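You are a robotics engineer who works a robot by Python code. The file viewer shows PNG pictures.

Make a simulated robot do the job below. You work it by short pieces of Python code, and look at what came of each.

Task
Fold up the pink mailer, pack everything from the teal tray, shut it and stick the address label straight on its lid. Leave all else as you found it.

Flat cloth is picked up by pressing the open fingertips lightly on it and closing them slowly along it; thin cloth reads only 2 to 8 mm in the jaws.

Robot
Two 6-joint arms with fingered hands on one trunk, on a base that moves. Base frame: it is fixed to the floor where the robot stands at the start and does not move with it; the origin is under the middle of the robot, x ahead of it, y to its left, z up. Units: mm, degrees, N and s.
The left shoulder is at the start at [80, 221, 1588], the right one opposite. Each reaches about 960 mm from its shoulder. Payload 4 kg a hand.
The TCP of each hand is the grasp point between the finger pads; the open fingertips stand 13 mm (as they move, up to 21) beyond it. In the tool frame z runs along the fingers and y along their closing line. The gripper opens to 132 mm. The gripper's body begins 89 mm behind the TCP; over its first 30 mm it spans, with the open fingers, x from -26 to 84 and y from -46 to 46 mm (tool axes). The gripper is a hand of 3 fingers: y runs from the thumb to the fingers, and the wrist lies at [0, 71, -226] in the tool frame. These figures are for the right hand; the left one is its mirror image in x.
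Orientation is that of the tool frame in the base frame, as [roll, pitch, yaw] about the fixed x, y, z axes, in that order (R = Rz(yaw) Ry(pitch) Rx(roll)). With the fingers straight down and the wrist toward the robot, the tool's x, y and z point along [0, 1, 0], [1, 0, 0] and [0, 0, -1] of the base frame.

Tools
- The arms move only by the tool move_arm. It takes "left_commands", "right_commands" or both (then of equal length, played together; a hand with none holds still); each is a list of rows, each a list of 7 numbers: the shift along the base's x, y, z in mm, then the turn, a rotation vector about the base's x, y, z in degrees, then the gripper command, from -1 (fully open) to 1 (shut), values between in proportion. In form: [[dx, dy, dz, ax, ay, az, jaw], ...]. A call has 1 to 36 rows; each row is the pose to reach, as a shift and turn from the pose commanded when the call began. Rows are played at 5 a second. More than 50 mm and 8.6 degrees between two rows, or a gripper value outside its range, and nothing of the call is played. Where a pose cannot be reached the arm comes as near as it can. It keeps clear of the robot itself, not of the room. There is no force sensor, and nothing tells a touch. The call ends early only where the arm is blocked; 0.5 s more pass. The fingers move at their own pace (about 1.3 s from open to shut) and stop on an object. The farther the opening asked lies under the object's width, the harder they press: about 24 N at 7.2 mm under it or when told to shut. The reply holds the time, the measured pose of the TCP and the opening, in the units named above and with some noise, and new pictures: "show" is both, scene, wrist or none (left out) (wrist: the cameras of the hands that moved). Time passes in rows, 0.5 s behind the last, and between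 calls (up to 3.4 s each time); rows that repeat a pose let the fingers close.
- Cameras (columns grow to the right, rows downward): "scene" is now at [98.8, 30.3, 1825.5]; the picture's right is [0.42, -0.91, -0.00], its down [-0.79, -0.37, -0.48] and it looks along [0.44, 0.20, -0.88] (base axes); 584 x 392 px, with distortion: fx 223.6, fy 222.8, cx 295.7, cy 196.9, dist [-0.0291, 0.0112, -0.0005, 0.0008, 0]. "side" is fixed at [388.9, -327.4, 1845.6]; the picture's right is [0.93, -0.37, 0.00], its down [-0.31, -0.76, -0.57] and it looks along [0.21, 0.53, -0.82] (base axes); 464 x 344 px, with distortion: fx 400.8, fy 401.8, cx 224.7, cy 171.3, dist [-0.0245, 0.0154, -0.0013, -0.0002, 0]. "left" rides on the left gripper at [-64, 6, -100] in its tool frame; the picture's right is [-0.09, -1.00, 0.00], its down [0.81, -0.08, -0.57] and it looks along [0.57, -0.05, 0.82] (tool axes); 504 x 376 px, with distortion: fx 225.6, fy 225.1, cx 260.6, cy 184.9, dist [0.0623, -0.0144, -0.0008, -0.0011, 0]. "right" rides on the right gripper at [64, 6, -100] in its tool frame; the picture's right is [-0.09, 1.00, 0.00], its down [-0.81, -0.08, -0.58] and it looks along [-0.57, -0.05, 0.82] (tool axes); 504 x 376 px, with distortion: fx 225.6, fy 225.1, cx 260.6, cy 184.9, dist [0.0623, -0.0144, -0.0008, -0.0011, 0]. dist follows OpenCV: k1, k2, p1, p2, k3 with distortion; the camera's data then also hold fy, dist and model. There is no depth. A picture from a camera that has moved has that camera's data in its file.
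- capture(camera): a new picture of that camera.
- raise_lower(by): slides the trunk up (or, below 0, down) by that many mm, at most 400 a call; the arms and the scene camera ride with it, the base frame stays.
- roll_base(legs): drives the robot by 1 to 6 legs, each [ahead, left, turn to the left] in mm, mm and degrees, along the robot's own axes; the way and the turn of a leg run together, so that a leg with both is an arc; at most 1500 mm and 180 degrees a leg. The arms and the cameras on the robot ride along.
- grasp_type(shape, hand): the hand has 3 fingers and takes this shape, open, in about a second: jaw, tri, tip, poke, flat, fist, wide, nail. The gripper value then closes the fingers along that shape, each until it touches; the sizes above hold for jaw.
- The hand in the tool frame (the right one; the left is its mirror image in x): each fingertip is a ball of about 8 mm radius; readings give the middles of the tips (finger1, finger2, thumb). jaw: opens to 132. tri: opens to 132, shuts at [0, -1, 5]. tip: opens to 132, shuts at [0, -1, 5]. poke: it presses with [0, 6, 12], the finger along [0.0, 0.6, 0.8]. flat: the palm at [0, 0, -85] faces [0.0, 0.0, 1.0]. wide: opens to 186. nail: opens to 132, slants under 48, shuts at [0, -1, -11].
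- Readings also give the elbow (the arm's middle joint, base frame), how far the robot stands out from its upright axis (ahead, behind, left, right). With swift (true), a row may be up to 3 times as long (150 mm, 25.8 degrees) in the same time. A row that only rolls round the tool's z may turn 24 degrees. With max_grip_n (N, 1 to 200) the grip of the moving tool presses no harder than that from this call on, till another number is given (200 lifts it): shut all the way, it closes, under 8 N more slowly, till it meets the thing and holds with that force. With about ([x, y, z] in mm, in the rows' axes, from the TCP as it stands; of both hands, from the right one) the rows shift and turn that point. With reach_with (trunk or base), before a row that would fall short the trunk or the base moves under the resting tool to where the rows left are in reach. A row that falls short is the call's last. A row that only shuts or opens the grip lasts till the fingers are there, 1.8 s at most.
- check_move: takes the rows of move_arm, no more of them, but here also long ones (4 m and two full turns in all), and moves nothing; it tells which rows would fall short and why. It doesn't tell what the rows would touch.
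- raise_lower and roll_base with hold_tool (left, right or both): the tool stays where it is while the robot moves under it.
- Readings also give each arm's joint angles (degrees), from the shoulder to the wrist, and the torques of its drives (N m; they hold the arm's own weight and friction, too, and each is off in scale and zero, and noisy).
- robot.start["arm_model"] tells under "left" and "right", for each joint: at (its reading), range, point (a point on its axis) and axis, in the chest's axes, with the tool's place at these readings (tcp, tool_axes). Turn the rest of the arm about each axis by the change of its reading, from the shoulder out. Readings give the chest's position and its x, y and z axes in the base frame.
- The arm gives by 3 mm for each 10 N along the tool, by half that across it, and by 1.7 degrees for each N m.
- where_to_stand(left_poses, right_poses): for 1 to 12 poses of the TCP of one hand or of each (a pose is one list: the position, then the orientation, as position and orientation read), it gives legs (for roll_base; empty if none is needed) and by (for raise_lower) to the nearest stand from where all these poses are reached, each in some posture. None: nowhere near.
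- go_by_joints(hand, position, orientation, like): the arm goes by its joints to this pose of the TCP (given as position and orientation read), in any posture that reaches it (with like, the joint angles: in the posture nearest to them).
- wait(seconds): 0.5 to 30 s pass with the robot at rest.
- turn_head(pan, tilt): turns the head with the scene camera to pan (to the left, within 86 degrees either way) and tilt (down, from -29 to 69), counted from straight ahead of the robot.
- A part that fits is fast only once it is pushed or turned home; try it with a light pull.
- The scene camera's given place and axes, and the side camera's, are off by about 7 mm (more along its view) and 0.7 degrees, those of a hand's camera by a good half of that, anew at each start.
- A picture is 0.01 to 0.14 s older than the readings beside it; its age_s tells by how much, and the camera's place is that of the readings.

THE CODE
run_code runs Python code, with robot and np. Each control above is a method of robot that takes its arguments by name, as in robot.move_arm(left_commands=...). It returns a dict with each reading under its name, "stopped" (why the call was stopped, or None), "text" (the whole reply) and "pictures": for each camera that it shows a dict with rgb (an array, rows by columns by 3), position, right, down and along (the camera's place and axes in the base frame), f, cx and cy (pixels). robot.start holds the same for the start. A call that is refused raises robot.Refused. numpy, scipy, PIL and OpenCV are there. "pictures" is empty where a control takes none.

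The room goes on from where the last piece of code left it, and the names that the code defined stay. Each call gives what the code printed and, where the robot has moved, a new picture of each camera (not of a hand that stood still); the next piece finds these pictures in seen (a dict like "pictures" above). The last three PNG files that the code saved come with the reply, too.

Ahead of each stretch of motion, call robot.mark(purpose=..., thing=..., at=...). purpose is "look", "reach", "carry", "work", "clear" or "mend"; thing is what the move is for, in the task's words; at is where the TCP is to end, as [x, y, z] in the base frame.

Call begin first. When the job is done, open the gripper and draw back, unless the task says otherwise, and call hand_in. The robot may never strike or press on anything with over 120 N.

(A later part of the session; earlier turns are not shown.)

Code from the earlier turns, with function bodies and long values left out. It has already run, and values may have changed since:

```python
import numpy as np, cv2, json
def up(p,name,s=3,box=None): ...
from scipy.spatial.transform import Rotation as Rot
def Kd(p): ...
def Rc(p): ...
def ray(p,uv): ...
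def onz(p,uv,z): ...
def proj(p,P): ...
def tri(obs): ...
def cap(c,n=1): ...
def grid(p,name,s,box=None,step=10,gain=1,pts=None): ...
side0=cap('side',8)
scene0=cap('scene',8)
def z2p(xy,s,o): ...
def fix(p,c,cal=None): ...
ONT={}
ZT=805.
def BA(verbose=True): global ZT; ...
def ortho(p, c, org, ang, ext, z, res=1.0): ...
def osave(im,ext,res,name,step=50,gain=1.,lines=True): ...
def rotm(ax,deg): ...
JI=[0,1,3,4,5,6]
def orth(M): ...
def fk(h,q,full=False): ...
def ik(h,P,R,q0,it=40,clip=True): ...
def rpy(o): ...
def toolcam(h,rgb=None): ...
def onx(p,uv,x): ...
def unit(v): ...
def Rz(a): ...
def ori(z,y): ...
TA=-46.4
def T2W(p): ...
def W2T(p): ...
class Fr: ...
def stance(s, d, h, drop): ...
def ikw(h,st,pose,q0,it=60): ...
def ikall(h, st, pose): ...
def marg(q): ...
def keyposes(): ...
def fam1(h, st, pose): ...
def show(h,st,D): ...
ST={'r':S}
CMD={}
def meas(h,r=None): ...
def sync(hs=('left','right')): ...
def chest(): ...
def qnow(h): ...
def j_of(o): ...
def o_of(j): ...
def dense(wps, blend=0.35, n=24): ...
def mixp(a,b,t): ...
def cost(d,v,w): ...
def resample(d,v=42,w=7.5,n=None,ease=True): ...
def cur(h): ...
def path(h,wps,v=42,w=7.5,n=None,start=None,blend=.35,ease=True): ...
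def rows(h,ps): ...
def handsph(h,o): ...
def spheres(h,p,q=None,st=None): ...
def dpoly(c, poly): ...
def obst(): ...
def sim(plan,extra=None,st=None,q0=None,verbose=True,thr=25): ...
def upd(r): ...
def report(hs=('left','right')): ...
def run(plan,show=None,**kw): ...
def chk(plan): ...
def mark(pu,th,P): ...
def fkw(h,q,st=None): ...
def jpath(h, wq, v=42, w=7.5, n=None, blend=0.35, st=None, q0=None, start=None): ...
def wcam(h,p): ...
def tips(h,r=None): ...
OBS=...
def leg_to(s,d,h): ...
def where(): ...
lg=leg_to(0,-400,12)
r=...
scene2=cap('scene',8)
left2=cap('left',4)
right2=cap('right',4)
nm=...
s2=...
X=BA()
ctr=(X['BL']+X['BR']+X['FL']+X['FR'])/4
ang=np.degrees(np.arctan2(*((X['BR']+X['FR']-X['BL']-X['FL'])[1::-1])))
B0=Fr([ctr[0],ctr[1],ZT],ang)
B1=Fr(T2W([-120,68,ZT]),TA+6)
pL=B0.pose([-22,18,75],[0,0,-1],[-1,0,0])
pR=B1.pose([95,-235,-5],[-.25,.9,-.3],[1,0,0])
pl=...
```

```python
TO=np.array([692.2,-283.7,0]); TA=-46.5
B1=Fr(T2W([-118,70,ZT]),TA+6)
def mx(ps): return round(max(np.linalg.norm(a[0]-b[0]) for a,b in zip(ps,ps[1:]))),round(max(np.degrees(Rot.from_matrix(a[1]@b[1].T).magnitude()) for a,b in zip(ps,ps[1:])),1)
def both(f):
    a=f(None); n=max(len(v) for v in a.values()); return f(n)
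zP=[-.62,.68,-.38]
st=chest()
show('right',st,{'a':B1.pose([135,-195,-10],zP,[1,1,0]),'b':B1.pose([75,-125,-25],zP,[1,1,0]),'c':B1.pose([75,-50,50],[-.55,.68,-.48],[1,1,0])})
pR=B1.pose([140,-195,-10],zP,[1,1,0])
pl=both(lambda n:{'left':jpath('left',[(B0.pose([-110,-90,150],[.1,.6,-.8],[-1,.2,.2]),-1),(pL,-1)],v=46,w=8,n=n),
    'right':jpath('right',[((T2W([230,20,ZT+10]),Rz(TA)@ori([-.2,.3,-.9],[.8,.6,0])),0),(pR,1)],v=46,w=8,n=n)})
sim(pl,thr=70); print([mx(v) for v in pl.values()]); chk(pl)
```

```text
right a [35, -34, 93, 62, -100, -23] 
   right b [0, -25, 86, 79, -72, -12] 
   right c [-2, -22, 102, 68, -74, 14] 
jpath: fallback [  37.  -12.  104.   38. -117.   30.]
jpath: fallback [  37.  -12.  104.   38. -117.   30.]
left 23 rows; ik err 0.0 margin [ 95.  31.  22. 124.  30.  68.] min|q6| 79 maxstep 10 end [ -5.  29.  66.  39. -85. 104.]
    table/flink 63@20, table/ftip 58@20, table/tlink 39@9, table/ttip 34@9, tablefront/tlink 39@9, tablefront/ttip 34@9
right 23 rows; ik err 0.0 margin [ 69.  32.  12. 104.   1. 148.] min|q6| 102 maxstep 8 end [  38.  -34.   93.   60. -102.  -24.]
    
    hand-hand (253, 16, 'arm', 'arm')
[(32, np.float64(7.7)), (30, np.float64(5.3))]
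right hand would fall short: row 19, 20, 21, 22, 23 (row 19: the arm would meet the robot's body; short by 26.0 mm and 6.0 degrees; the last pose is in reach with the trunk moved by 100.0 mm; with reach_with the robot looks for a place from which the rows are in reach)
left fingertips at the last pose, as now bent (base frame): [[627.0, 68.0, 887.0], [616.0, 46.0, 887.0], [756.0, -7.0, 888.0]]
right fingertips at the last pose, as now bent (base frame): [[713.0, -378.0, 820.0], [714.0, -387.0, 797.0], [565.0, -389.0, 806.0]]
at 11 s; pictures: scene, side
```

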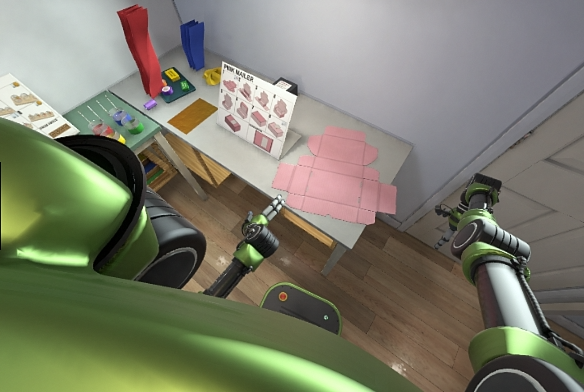

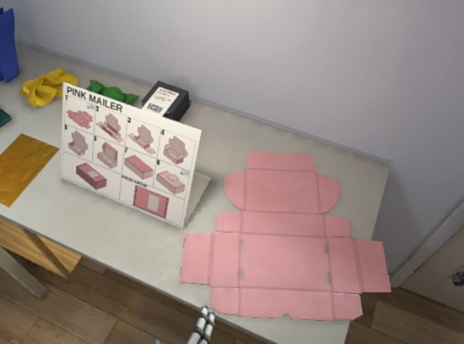

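```python
qs=sim(pl,verbose=False)['right']
for i in(16,17,18,19): print(i+1,np.round(qs[i]),fk('right',qs[i],True)[2][[2,4]].tolist())
L={'press0':B0.pose([-22,18,15],[0,0,-1],[-1,0,0]),'press1':B1.pose([-22,18,15],[0,0,-1],[-1,0,0]),'peg0':B1.pose([-235,-55,-35],[.2,.85,-.5],[-1,0,0]),'strad':B1.pose([-116,0,40],[0,.35,-1],[-1,0,0]),'earB':B1.pose([-150,0,45],[.7,0,-.7],[0,-1,0])}
R={'wait':B1.pose([140,-195,-20],zP,[1,1,0]),'fw0':B1.pose([75,-125,-55],zP,[1,1,0]),'fw1':B1.pose([75,-50,50],[-.55,.68,-.48],[1,1,0]),'earB':B1.pose([150,0,45],[-.7,0,-.7],[0,-1,0]),'strad':B1.pose([116,0,40],[0,.35,-1],[1,0,0]),
 'bk00':B1.pose([215,120,15],[-1,.3,0],[0,0,1]),'bk0':B1.pose([130,130,15],[-1,.3,0],[0,0,1]),'bk45':B1.pose([115,100,55],[-1,0,-.15],[0,-.6,.8]),'bk120':B1.pose([115,30,55],[-.92,0,-.38],[0,-.9,.4])}
def show(h,st,D):
    for k,p in D.items():
        q=fam1(h,st,p); print('  ',h,k,None if q is None else (np.round(q).astype(int).tolist(),'elbow',np.round(fk(h,q,True)[2][2]).tolist()), '' if q is None or marg(q)>3 else '  <<<')
for stp in[(-4,-404,11.3,150),(10,-475,11.3,150),(10,-475,11.3,240)]:
    print(stp); show('left',stance(*stp),L); show('right',stance(*stp),R)
```

```text
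17 [  37.  -21.  100.   47. -111.    7.] [[-2.6723060217044576, -161.49059148665629, -363.5241429619141], [258.2458772147717, -360.0411822973348, -468.02907028946953]]
18 [  37.  -23.   98.   50. -109.    2.] [[-14.408391064199947, -152.45509139676747, -359.19505811626806], [240.687751731115, -346.8144540494451, -483.9845196220598]]
19 [  37.  -26.   97.   52. -108.   -4.] [[-26.357108321307805, -143.22631355910076, -354.0913954922072], [221.68736834137144, -332.45326497084545, -499.312689693947]]
20 [  37.  -28.   96.   55. -106.  -11.] [[-38.51180359621637, -133.8084272306594, -348.14511425157696], [201.15894705929014, -316.88241398636455, -513.8680751330044]]
(-4, -404, 11.3, 150)
   left press0 ([-5, 31, 53, 40, -76, 98], 'elbow', [299.0, 199.0, -302.0]) 
   left press1 ([-14, 11, 83, 40, -87, 99], 'elbow', [180.0, 194.0, -360.0]) 
   left peg0 ([39, -10, 76, 69, -91, -1], 'elbow', [54.0, 202.0, -375.0]) 
   left strad ([-1, -4, 102, 41, -84, 80], 'elbow', [86.0, 220.0, -376.0]) 
   left earB ([17, 1, 89, 54, -67, 163], 'elbow', [119.0, 233.0, -374.0]) 
   right wait ([38, -32, 90, 60, -102, -25], 'elbow', [-56.0, -118.0, -337.0]) 
   right fw0 ([2, -22, 78, 80, -73, -17], 'elbow', [-29.0, -218.0, -362.0]) 
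   right fw1 ([-1, -21, 102, 68, -75, 14], 'elbow', [-25.0, -223.0, -363.0]) 
   right earB ([11, -9, 99, 48, -54, 175], 'elbow', [52.0, -217.0, -376.0])   <<<
   right strad ([-11, -9, 107, 35, -72, 96], 'elbow', [58.0, -225.0, -376.0]) 
   right bk00 ([24, 26, 33, 53, -72, -116], 'elbow', [255.0, -303.0, -321.0]) 
   right bk0 ([14, 22, 38, 56, -66, -109], 'elbow', [248.0, -264.0, -332.0]) 
   right bk45 ([12, 13, 63, 54, -64, -136], 'elbow', [198.0, -247.0, -355.0]) 
   right bk120 ([11, -3, 87, 56, -54, -162], 'elbow', [93.0, -225.0, -376.0]) 
(10, -475, 11.3, 150)
   left press0 None 
   left press1 ([-12, 23, 65, 40, -84, 94], 'elbow', [253.0, 182.0, -329.0]) 
   left peg0 ([31, -1, 67, 72, -84, 2], 'elbow', [103.0, 236.0, -375.0]) 
   left strad ([-1, 7, 90, 42, -83, 79], 'elbow', [159.0, 219.0, -367.0]) 
   left earB ([14, 12, 75, 54, -63, 162], 'elbow', [189.0, 249.0, -358.0]) 
   right wait ([22, -24, 86, 69, -92, -16], 'elbow', [-34.0, -176.0, -357.0]) 
   right fw0 ([1, -12, 71, 79, -73, -14], 'elbow', [33.0, -221.0, -374.0]) 
   right fw1 ([-1, -11, 93, 68, -76, 16], 'elbow', [44.0, -222.0, -375.0]) 
   right earB ([9, 1, 88, 47, -53, 176], 'elbow', [123.0, -229.0, -373.0])   <<<
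   right strad ([-9, 2, 95, 36, -72, 94], 'elbow', [128.0, -213.0, -373.0]) 
   right bk00 None 
   right bk0 None 
   right bk45 ([10, 29, 38, 58, -57, -144], 'elbow', [290.0, -261.0, -307.0]) 
   right bk120 ([9, 8, 73, 56, -52, -163], 'elbow', [167.0, -236.0, -365.0]) 
(10, -475, 11.3, 240)
   left press0 ([-5, 45, 43, 39, -79, 100], 'elbow', [367.0, 196.0, -237.0]) 
   left press1 ([-12, 23, 80, 40, -96, 104], 'elbow', [252.0, 182.0, -330.0]) 
   left peg0 ([31, -7, 89, 71, -89, 17], 'elbow', [72.0, 218.0, -376.0]) 
   left strad ([-1, 9, 103, 41, -94, 88], 'elbow', [170.0, 218.0, -364.0]) 
   left earB ([14, 12, 90, 50, -73, 175], 'elbow', [186.0, 248.0, -358.0])   <<<
   right wait ([22, -31, 107, 70, -97, -3], 'elbow', [-70.0, -161.0, -342.0]) 
   right fw0 ([1, -20, 94, 75, -77, 2], 'elbow', [-14.0, -220.0, -366.0]) 
   right fw1 ([-1, -12, 110, 65, -82, 30], 'elbow', [35.0, -222.0, -374.0]) 
   right earB ([9, 2, 103, 41, -63, -171], 'elbow', [124.0, -229.0, -373.0])   <<<
   right strad ([-9, 4, 108, 34, -85, 103], 'elbow', [141.0, -211.0, -371.0]) 
   right bk00 ([21, 30, 43, 51, -79, -103], 'elbow', [280.0, -301.0, -306.0]) 
   right bk0 ([12, 28, 46, 52, -72, -96], 'elbow', [281.0, -265.0, -313.0]) 
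   right bk45 ([10, 22, 65, 50, -69, -126], 'elbow', [251.0, -254.0, -331.0]) 
   right bk120 ([9, 7, 91, 48, -61, -148], 'elbow', [156.0, -234.0, -368.0])
at 11 s; pictures: none, as the robot has not moved
```

```python
def tilt_hold(g,t):  # open hand leaning toward the robot by t, near finger and thumb level
    R=ori([0,np.sin(np.radians(t)),-np.cos(np.radians(t))],[g,0,0])
    best=min(np.arange(-6,6,.05),key=lambda a:abs((lambda M:min((M@[12,74,5.])[2],(M@[-12,74,5.])[2])-(M@[0,-75,4.])[2])(rotm([0,1,0],a)@R)))
    return rotm([0,1,0],best)@R
RH=tilt_hold(-1,30); low=(RH@np.array([0,-75,4.]))
print(low)
def hold_pose(B,u,v,w,RH=RH):  # w = height of the tip balls' underside over the table
    return (B.p([u,v,w+8-(RH@np.array([0,-75,4.]))[2]]),B.R@RH)
pL=hold_pose(B0,-20,-25,45)
pl={'left':jpath('left',[(B0.pose([-110,-120,140],[.1,.75,-.65],[-1,.2,.3]),-1),(pL,-1)],v=46,w=8)}
sim(pl,thr=70); print(mx(pl['left']))
mark('reach','pink mailer',pL[0]); run(pl)
left3=cap('left',6); scene3=cap('scene',4); side3=cap('side',4)
grid(left3,'a.png',3,step=20,pts=proj(fix(left3,'left'),[X[k] for k in nm]))
```

```text
[74.8  2.  -6.9]
left 21 rows; ik err 0.0 margin [ 95.  31.  22. 125.  37.  78.] min|q6| 61 maxstep 10 end [-12.   5.  93.  29. -61.  94.]
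    table/flink 49@20, table/ftip 45@20, table/tlink 43@9, table/ttip 38@9, tablefront/tlink 43@9, tablefront/ttip 38@9
    hand-hand (309, 20, 'tlink', 'cam')
(42, np.float64(7.6))
left T [-209.1  171.9  876.7] err [ 1.6  0.7 -1.7] rot 0.2 open 132.0 q [-12.   4.  94.  29. -61.  95.]
at 16 s; pictures: scene, left, side, a.png
```

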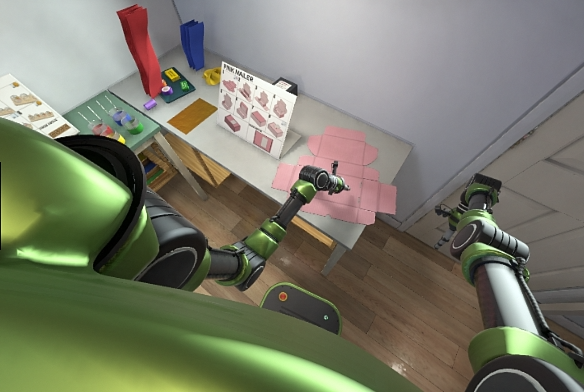

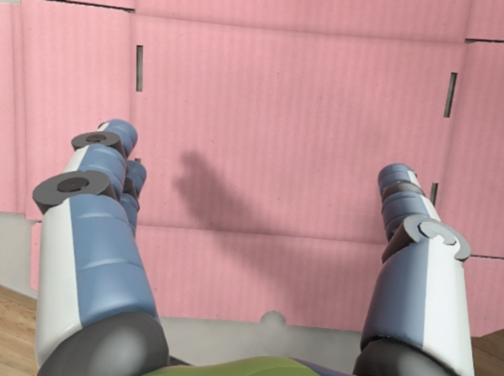

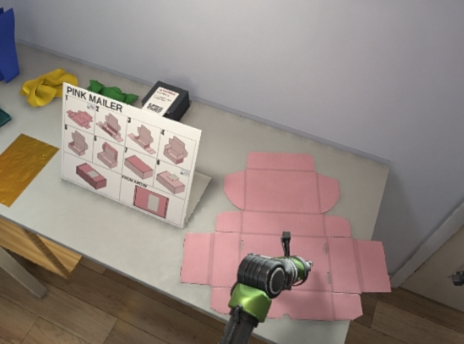

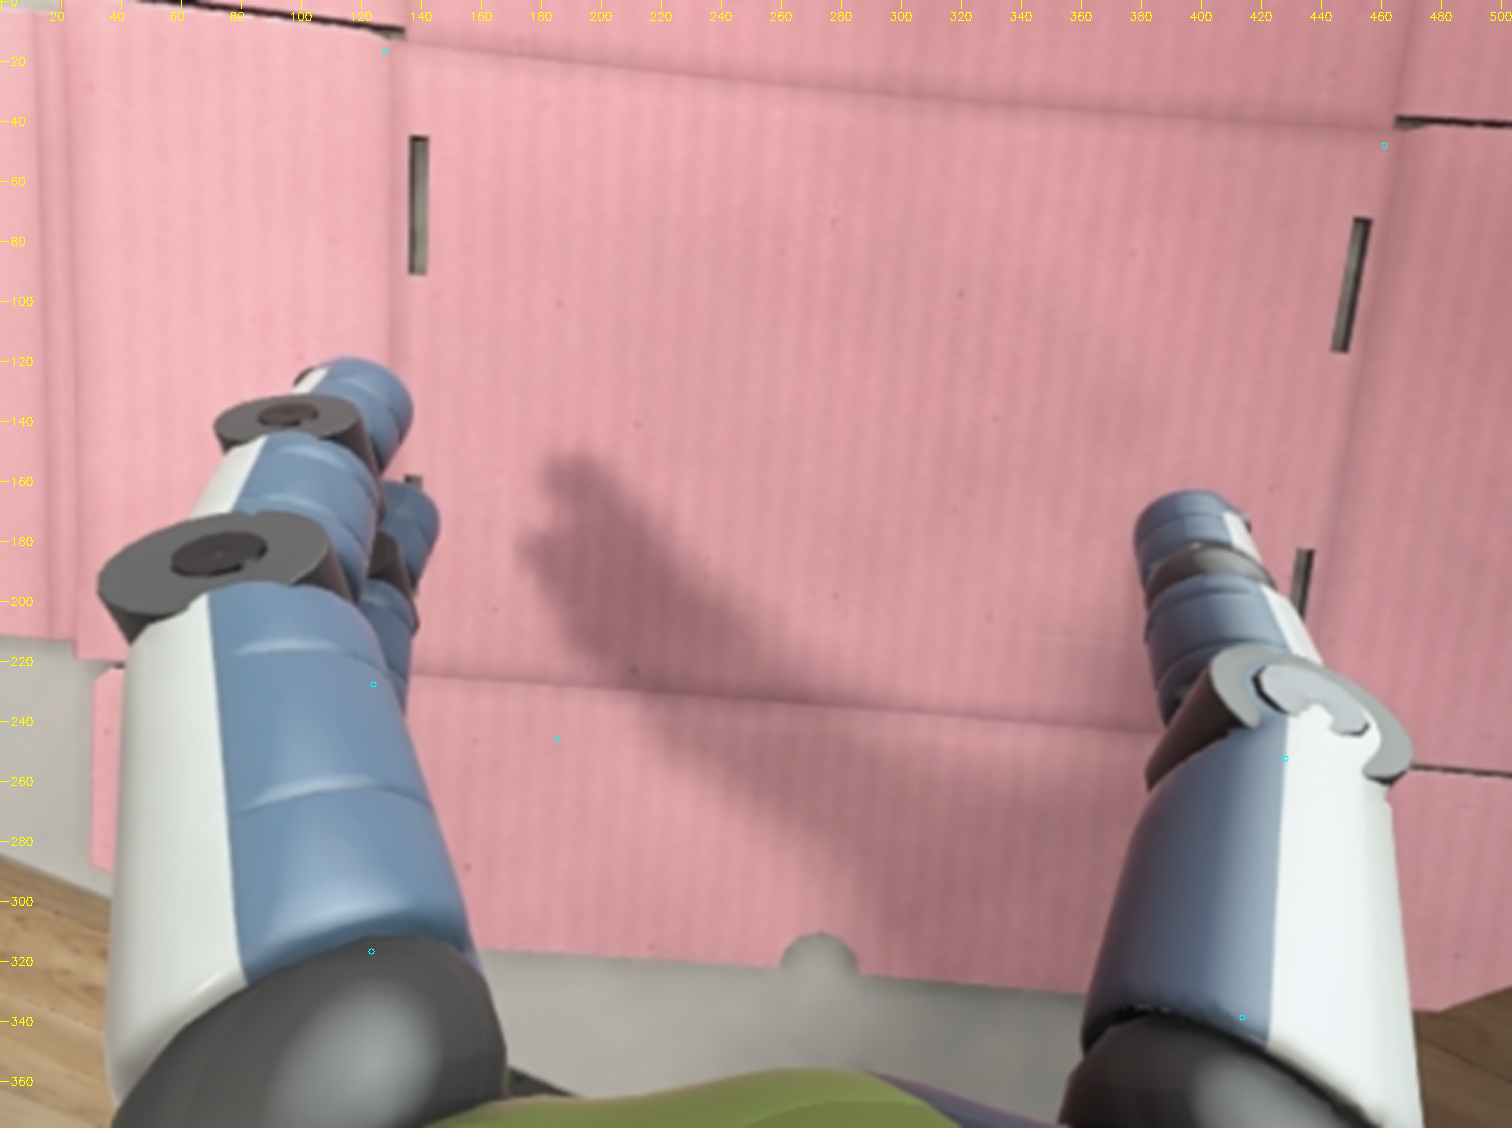

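```python
OBS+=[('left',left3,'BL',np.array([131,13.]),1.),('left',left3,'BR',np.array([465.5,43.]),1.)]
sl={'s1':((139.5,45),(242,239.8),z2p((450,507),9,(262,115))),'s2':((454,72.5),(325.3,243),None)}
OBS+=[('left',left3,'notch',np.array([273,310.]),1.),('side',side0,'notch',z2p((694,1043),6,(170,140)),.5),('scene',scene2,'notch',z2p((596,893),9,(262,115)),.6)]; ONT['notch']=(1,1)
X=BA()
ctr=(X['BL']+X['BR']+X['FL']+X['FR'])/4; ang=np.degrees(np.arctan2(*((X['BR']+X['FR']-X['BL']-X['FL'])[1::-1])))
B0=Fr([ctr[0],ctr[1],ZT],ang); print(W2T(ctr),ang-TA,W2T(X['tabFR']),W2T(X['tabBR']))
q=fix(left3,'left')
for k,uv in {'slotL_TL':(136.3,44.7),'slotL_BR':(142.3,91),'slotR_TL':(451,72),'slotR_BR':(449,117),'slotR2':(434.5,182.5),'fwedge':(220,319),'fwedge2':(340,329.5),'fcrease':(200,228),'fcrease2':(370,243),'bcrease':(300,31),'strip1':(23.5,100),'strip2':(14,100),'sideLfront':(25,219),'innerLfront':(10,212),'earFL':(30,260),'sidecrL':(131,100),'sidecrR':(456,140),'earcrL':(134.5,3),'earcrR':(469,10)}.items(): print(k,B0.inv(onz(q,uv,ZT+2)[0]))
```

```text
ZT 820.3 +- 1.1
scene [ 2.36  2.45 -9.37 -0.82  0.48  0.63]
side [2.82 2.18 7.65 0.38 0.36 0.35]
left [-1.44  2.09 -3.97 -0.12  0.18  0.04]
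right [ 0.  0. -0. -0.  0. -0.]
[]
[-199.6  201.4  822.2] 21.08776094108784 [  0.5   0.4 820.3] [ -2.1 636.4 820.3]
slotL_TL [-116.2   57.3    2. ]
slotL_BR [-111.6   25.9    2. ]
slotR_TL [112.7  57.2   2. ]
slotR_BR [117.   25.7   2. ]
slotR2 [114.4 -23.7   2. ]
fwedge [ -42.5 -148.5    2. ]
fwedge2 [  55.6 -149.3    2. ]
fcrease [-63.8 -74.8   2. ]
fcrease2 [ 71.9 -75.7   2. ]
bcrease [ 0.5 77.8  2. ]
strip1 [-193.8   10.7    2. ]
strip2 [-200.2   10.     2. ]
sideLfront [-193.8  -77.1    2. ]
innerLfront [-204.3  -72.5    2. ]
earFL [-189.9 -108.9    2. ]
sidecrL [-119.6   18.6    2. ]
sidecrR [124.9   9.3   2. ]
earcrL [-117.6   84.4    2. ]
earcrR [117.5  98.9   2. ]
at 16 s; pictures: none, as the robot has not moved
```

```python
def force(h,r0,r1=None):
    r1=r1 or ST['r']; q=np.array(r1[h+'_joint angles'])[JI]; p,R,pts,axs=fk(h,q,True); J=np.vstack([np.cross(axs,(p-pts)/1000).T,axs.T])
    dt=(np.array(r1[h+'_joint torques'])-np.array(r0[h+'_joint torques']))[JI]
    F=np.linalg.lstsq(J[:3].T,dt,rcond=None)[0]; return (chest()[1]@F)@Rz(TA),dt
r0=ST['r']
pL=hold_pose(B0,-20,-25,-1.5)
mark('reach','pink mailer',pL[0])
run({'left':path('left',[pL+(-1,)],v=14)})
print(ST['r']['left_fingertips'],B0.inv(tips('left')),force('left',r0),ST['r']['chest position'])
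```

```text
left T [-208.1  171.4  835.8] err [ 1.2 -0.5  2.1] rot 0.5 open 132.0 q [-12.   4.  87.  31. -55.  90.]
[[-11.8, 74.0, 4.8], [11.2, 73.4, 5.4], [-0.3, -75.4, 4.2]] [[-92.6 -12.6  20.3]
 [-92.4 -32.1   8.2]
 [ 56.5 -22.3   9. ]] (array([  1.3,   2.7, -11.6]), array([-0.7, -4.5, -4.9, -0. , -1.1,  0.5])) [402.5, -557.9, 1437.6]
at 18 s; pictures: scene, left, side
```

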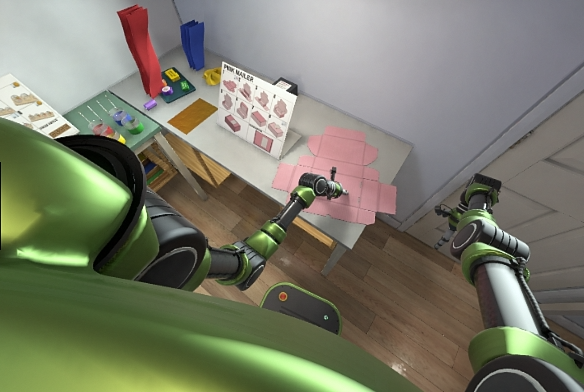

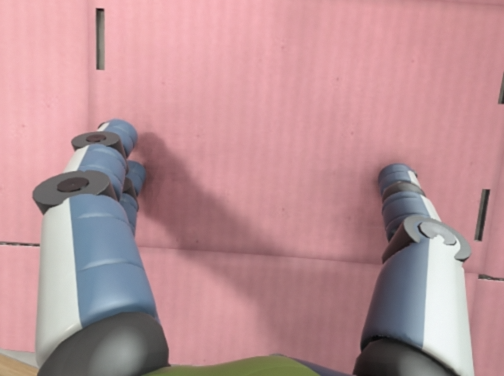

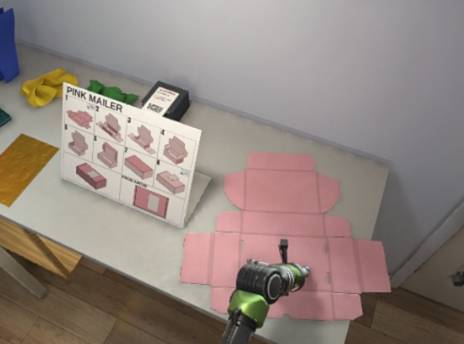

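```python
ZT=819.6; B0=Fr([ctr[0],ctr[1],ZT],ang); B1=Fr(T2W([-98,72,ZT]),TA+0)
def ride(p,Ba,Bb): return (Bb.p(Ba.inv(p[0])),Bb.R@Ba.R.T@p[1])
pL=ride(CMD['left'],B0,B1)
pR=B1.pose([315,95,30],[-1,.22,-.05],[0,.1,1])
pl=both(lambda n:{'left':path('left',[pL+(-1,)],v=15,n=n),'right':jpath('right',[(pR,j_of(60))],v=40,w=7.5,n=n)})
sim(pl,thr=70); print([mx(v) for v in pl.values()]); chk(pl)
```

```text
jpath: fallback [  41.   21.   45.   43.  -89. -114.]
jpath: fallback [  41.   21.   45.   43.  -89. -114.]
left 17 rows; ik err 0.0 margin [ 86.  55.  45. 126.  53.  82.] min|q6| 55 maxstep 1 end [-21. -11. 102.  38. -62.  79.]
    table/flink 3@0, table/ftip -1@0, table/tlink 2@0, table/ttip -2@0, tablefront/flink 28@16, tablefront/ftip 32@16, tablefront/tlink 37@16, tablefront/ttip 42@16, tableside/tlink 38@16, tableside/ttip 36@16
right 17 rows; ik err 0.0 margin [ 66.  73.  13. 121.  10.  58.] min|q6| 89 maxstep 7 end [  41.   21.   45.   43.  -89. -114.]
    
    hand-hand (260, 16, 'ttip', 'ttip')
[(10, np.float64(1.3)), (14, np.float64(7.1))]
every row is in reach
left fingertips at the last pose, as now bent (base frame): [[604.0, -104.0, 838.0], [588.0, -117.0, 826.0], [698.0, -219.0, 826.0]]
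right fingertips at the last pose, as now bent (base frame): [[952.0, -322.0, 925.0], [973.0, -310.0, 922.0], [954.0, -331.0, 776.0]]
at 18 s; pictures: scene, side
```

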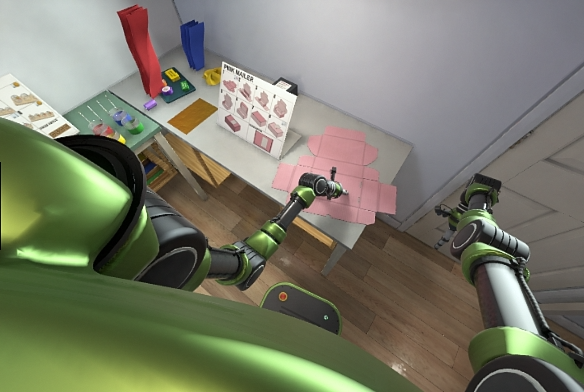

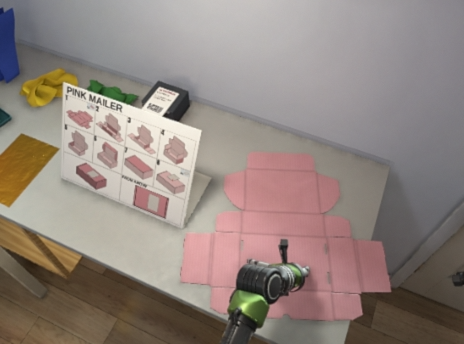

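```python
mark('carry','pink mailer',pL[0]); run(pl)
print(B1.inv(tips('left')),ST['r']['right_fingertips'])
def look(cams=('scene','side','left','right'),n=4):
    return {c:cap(c,n) for c in cams}
V=look()
ext=(-520,240,-130,520)
osave(ortho(V['side'],'side',TO,TA,ext,ZT+1.5,.6),ext,.6,'a.png',50)
osave(ortho(V['scene'],'scene',TO,TA,ext,ZT+1.5,.6),ext,.6,'b.png',50)
grid(V['right'],'c.png',2.5,step=20)
```

```text
left T [-116.4   48.   838.1] err [ 1.8 -0.4  4.4] rot 0.7 open 131.1 q [-21. -12. 103.  38. -62.  79.]
right T [217.6 164.9 849.3] err [-1.1 -1.8 -0.3] rot 0.4 open 60.5 q [  42.   20.   47.   43.  -90. -114.]
[[-92.4 -11.8  23. ]
 [-92.1 -31.3  10.8]
 [ 56.8 -21.2  12.3]] [[11.5, 38.5, 5.0], [-11.3, 38.7, 4.8], [-0.4, -38.6, 4.7]]
at 22 s; pictures: scene, right, left, side, a.png, b.png, c.png
```

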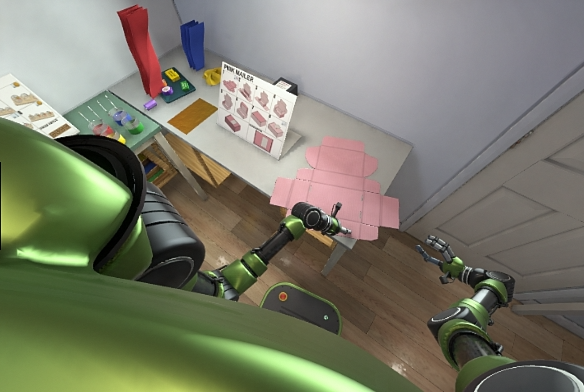

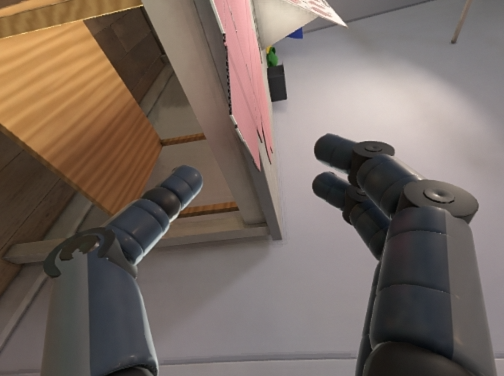

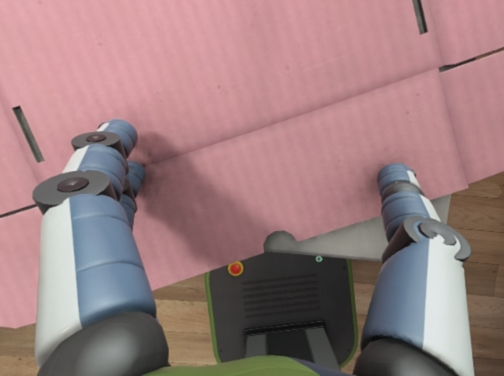

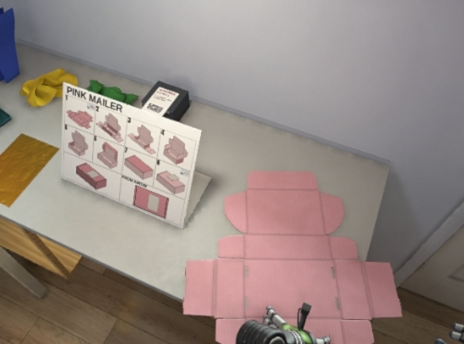

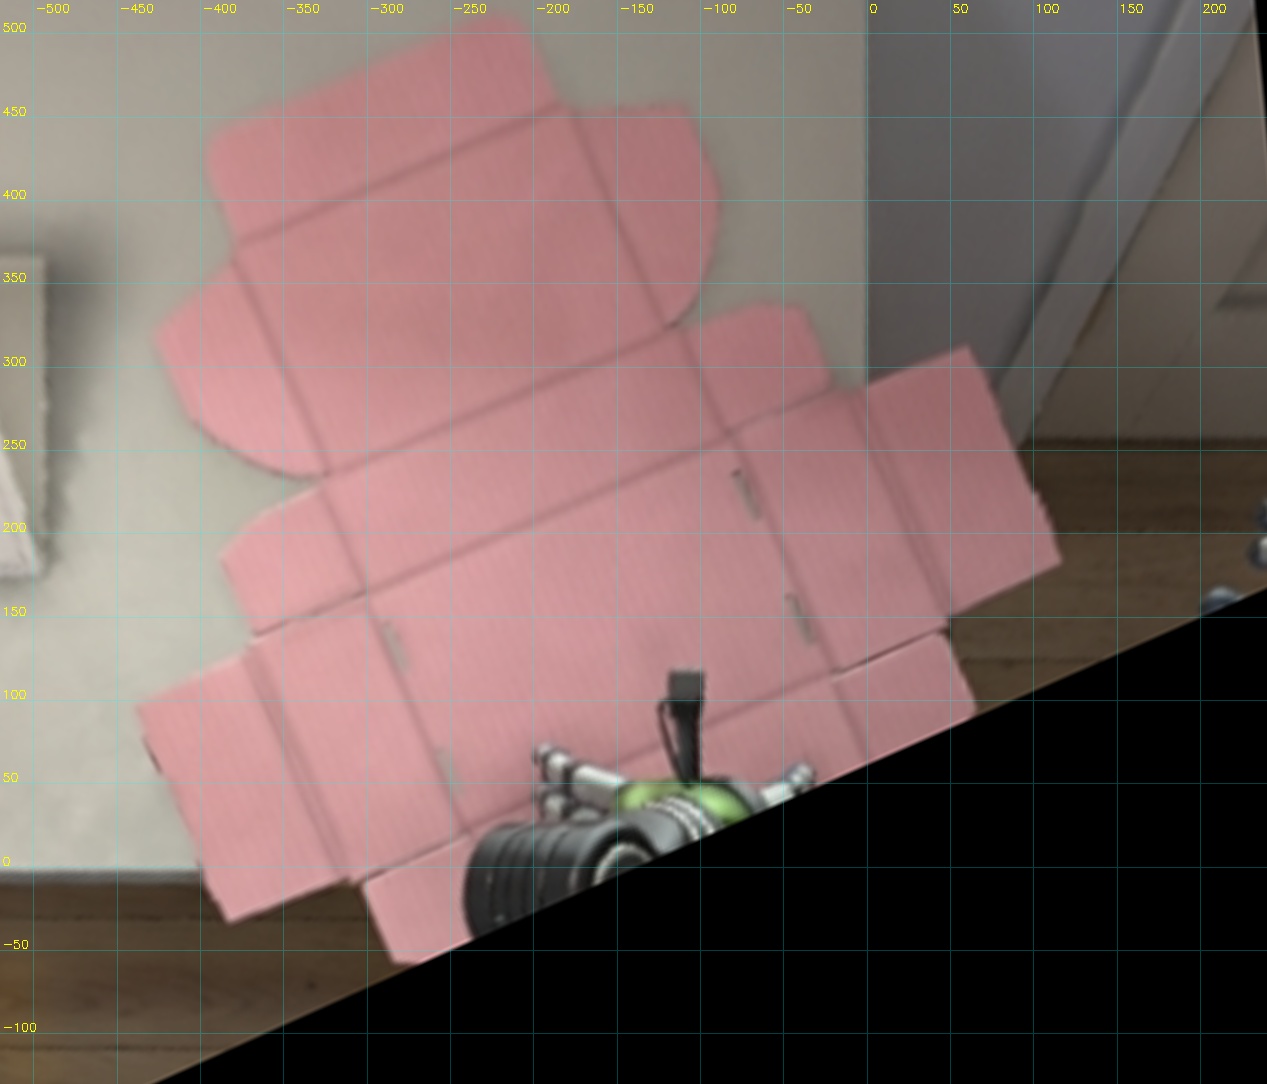

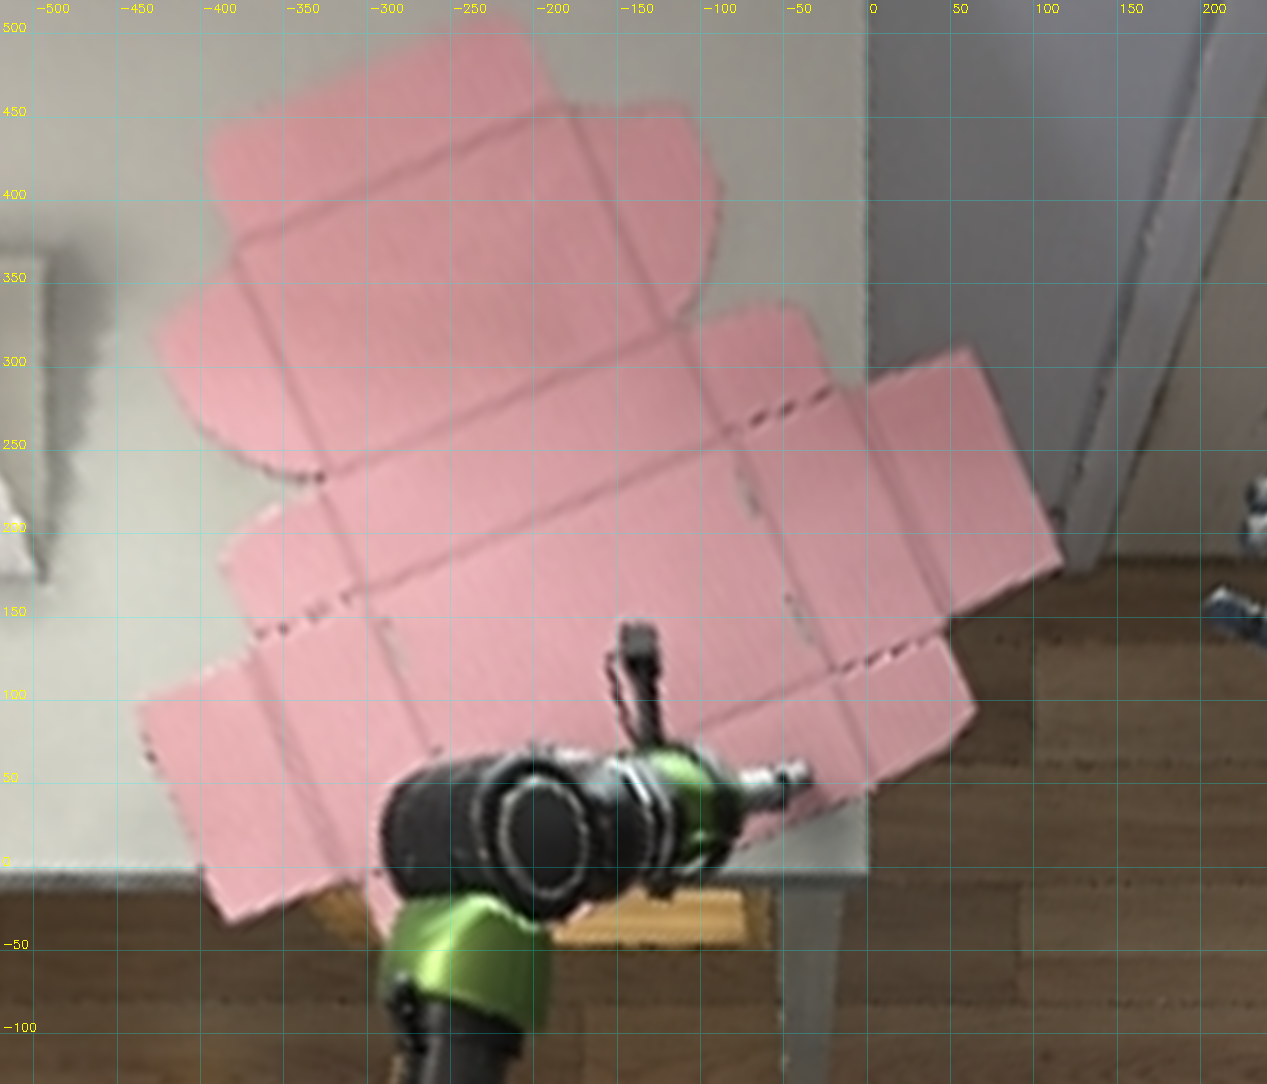

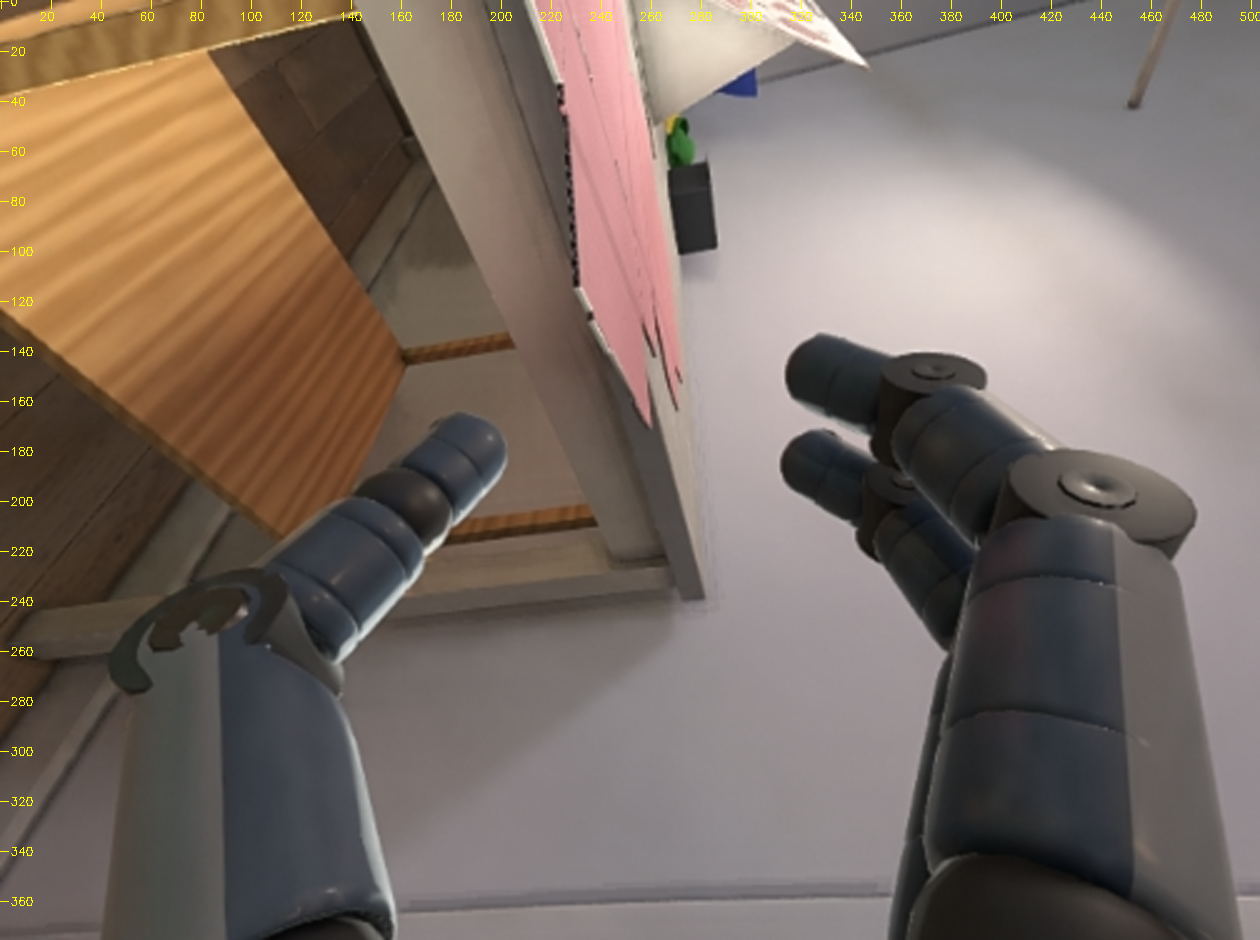

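```python
tcR=toolcam('right'); print(onx(tcR,[(438.5,194.5),(373,148.5)],20.5),onx(tcR,[(78,247)],9))
def handsph(h,o):
    t=np.clip(o/132.,0,1.4); sg=1 if h=='right' else -1; out=[]
    ch=np.array([[32,-90],[45+11*t,-46-4*t],[31+35*t,-14-6*t],[8.3+66*t,5]])
    for x,s,nm in((12,1,'f'),(-12,1,'f'),(0,-1,'t')):
        for i in range(3):
            for a in(0,.25,.5,.75):
                p=ch[i]+(ch[i+1]-ch[i])*a; out.append((x,s*p[0],p[1],10.5-i,nm+'link'))
        out.append((x,s*ch[3][0],ch[3][1],8,nm+'tip'))
    for y in(-20,0,20): out+=[(0,y,-112,28,'palm')]
    out+=[(0,12,-150,45,'body'),(0,35,-180,40,'body'),(sg*70,6,-106,17,'cam'),(sg*42,6,-118,10,'cam'),(0,71,-226,62,'wrist')]
    return np.array([o_[:3] for o_ in out],float),np.array([o_[3] for o_ in out],float),[o_[4] for o_ in out]
def o2T(xy,ext,res): return np.array([ext[0]+xy[0]*res,ext[3]-xy[1]*res])
cs=np.array([o2T(p,ext,.6) for p in((366,596),(733,433),(836,673),(470,834))]); c=cs.mean(0); a=np.degrees(np.arctan2(*((cs[1]+cs[2]-cs[0]-cs[3])[::-1]))); print(c,a)
Bc=Fr(T2W([c[0],c[1],ZT]),TA+a)
zp=Rz(-43)@np.array([-1,0,0.]); zp[2]=-.04
pP=Bc.pose([243,-42,1],zp,[0,0,1]); pA=(pP[0]-55*pP[1][:,2]+[0,0,4],pP[1])
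pE=ride(pP,Bc,B1)
show('right',chest(),{'A':pA,'P':pP,'E':pE})
up=(CMD['left'][0]+[0,0,14],CMD['left'][1],-1)
pl=both(lambda n:{'right':path('right',[pA+(j_of(50),),pP+(j_of(30),)],v=25,n=n),'left':path('left',[up],n=4)+[up]*((n or 4)-4)})
sim(pl,thr=60)
pl2={'right':path('right',[pE+(1,)],v=18,w=3,start=pP+(1,))}; sim(pl2,thr=60)
chk({'right':pl['right']+pl2['right']})
```

```text
[[ 20.5  51.2 -49.4]
 [ 20.5  45.8 -19.5]] [[  9.  -59.1 -49.1]]
[-159.2  139.6] 23.846344135285413
   right A ([31, 12, 54, 50, -75, -108], 'elbow', [174.0, -281.0, -358.0]) 
   right P ([24, 13, 51, 52, -68, -105], 'elbow', [189.0, -271.0, -356.0]) 
   right E ([45, -22, 88, 52, -67, -103], 'elbow', [2.0, -146.0, -362.0]) 
right 8 rows; ik err 0.0 margin [ 67.  78.  46. 112.  27.  59.] min|q6| 68 maxstep 4 end [  24.   13.   51.   52.  -68. -105.]
    
left 8 rows; ik err 0.0 margin [ 86.  55.  42. 127.  51.  92.] min|q6| 63 maxstep 1 end [-21. -11. 105.  37. -64.  80.]
    table/flink 7@0, table/ftip 2@0, table/tlink 6@0, table/ttip 1@0, tablefront/flink 30@0, tablefront/ftip 32@0, tablefront/tlink 39@0, tablefront/ttip 42@0, tableside/tlink 40@0, tableside/ttip 37@0
    hand-hand (165, 7, 'ttip', 'ftip')
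right 12 rows; ik err 0.0 margin [ 62.  44.  53. 112.  46.  68.] min|q6| 67 maxstep 6 end [  45.  -22.   88.   52.  -67. -103.]
    
    hand-hand (141, 5, 'ttip', 'ftip')
every row is in reach
right fingertips at the last pose, as now bent (base frame): [[800.0, -363.0, 860.0], [824.0, -363.0, 860.0], [812.0, -367.0, 782.0]]
at 22 s; pictures: scene, side
```

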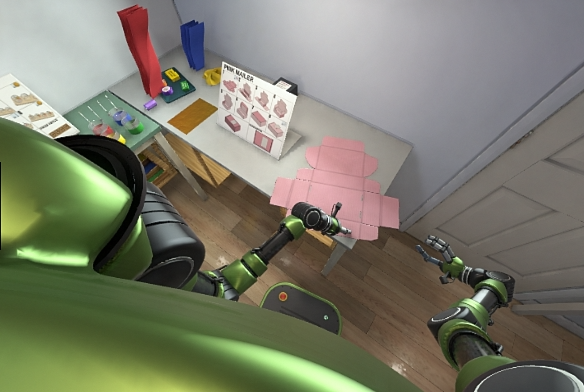

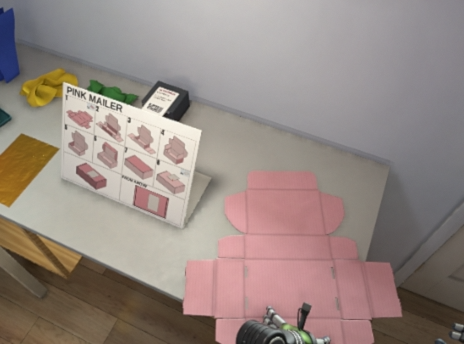

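```python
mark('reach','pink mailer',pP[0])
pl['right'].append(pP+(1,)); run(pl,max_grip_n=20)
print(ST['r']['right_fingertips'],Bc.inv(tips('right')))
```

```text
right T [ 78.7 197.4 820.5] err [-2.4 -0.5 -0.1] rot 0.1 open 0.0 q [  24.   12.   53.   52.  -69. -105.]
left T [-118.2   46.3  846.1] err [-0.7 -0.3 -1.6] rot 0.3 open 132.1 q [-21. -12. 105.  37. -64.  80.]
[[11.7, 7.9, 4.3], [-12.1, 8.2, 5.2], [-0.3, -5.6, 3.3]] [[229.6 -48.7   8.6]
 [245.2 -30.7   8.9]
 [238.9 -41.   -4.8]]
at 26 s; pictures: scene, right, left, side
```

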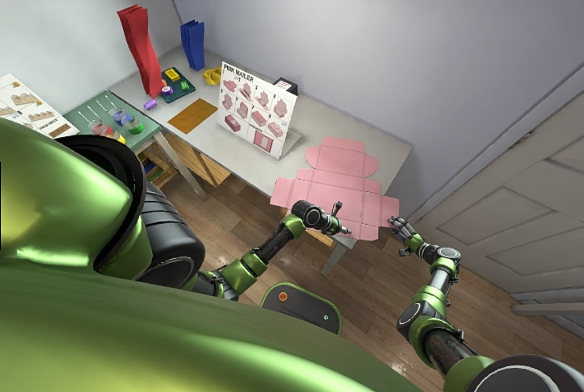

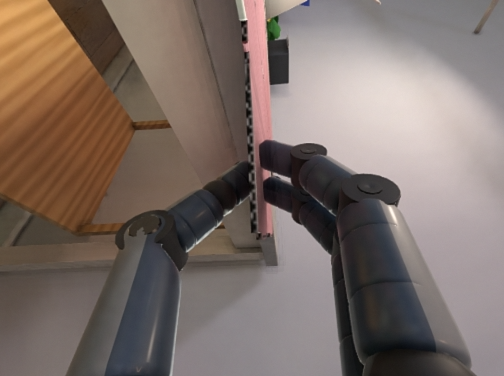

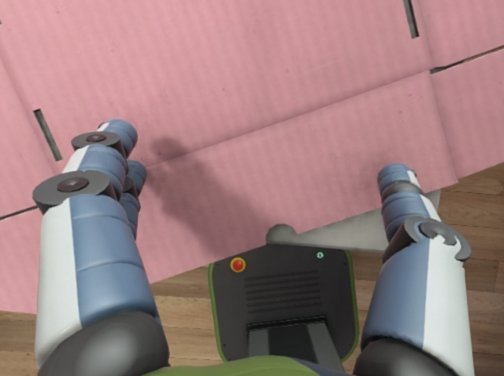

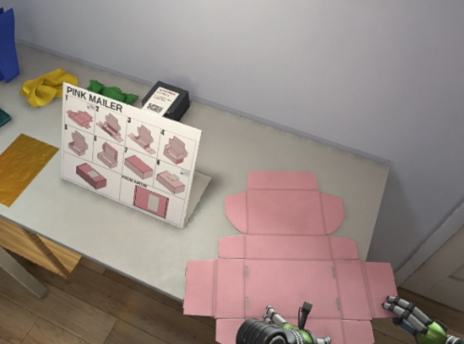

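```python
mark('carry','pink mailer',pE[0])
run({'right':path('right',[pE+(1,)],v=18,w=3)})
V=look()
ext=(-420,240,-130,480)
osave(ortho(V['scene'],'scene',TO,TA,ext,ZT+1.5,.5),ext,.5,'a.png',50)
e2=(-260,60,-110,170)
osave(ortho(V['left'],'left',TO,TA,e2,ZT+1.5,.3),e2,.3,'b.png',20)
```

```text
right T [143.9  27.3 822.2] err [-2.8 -1.1  1.6] rot 0.1 open 0.0 q [  46.  -23.   88.   52.  -68. -103.]
at 29 s; pictures: scene, right, side, a.png, b.png
```

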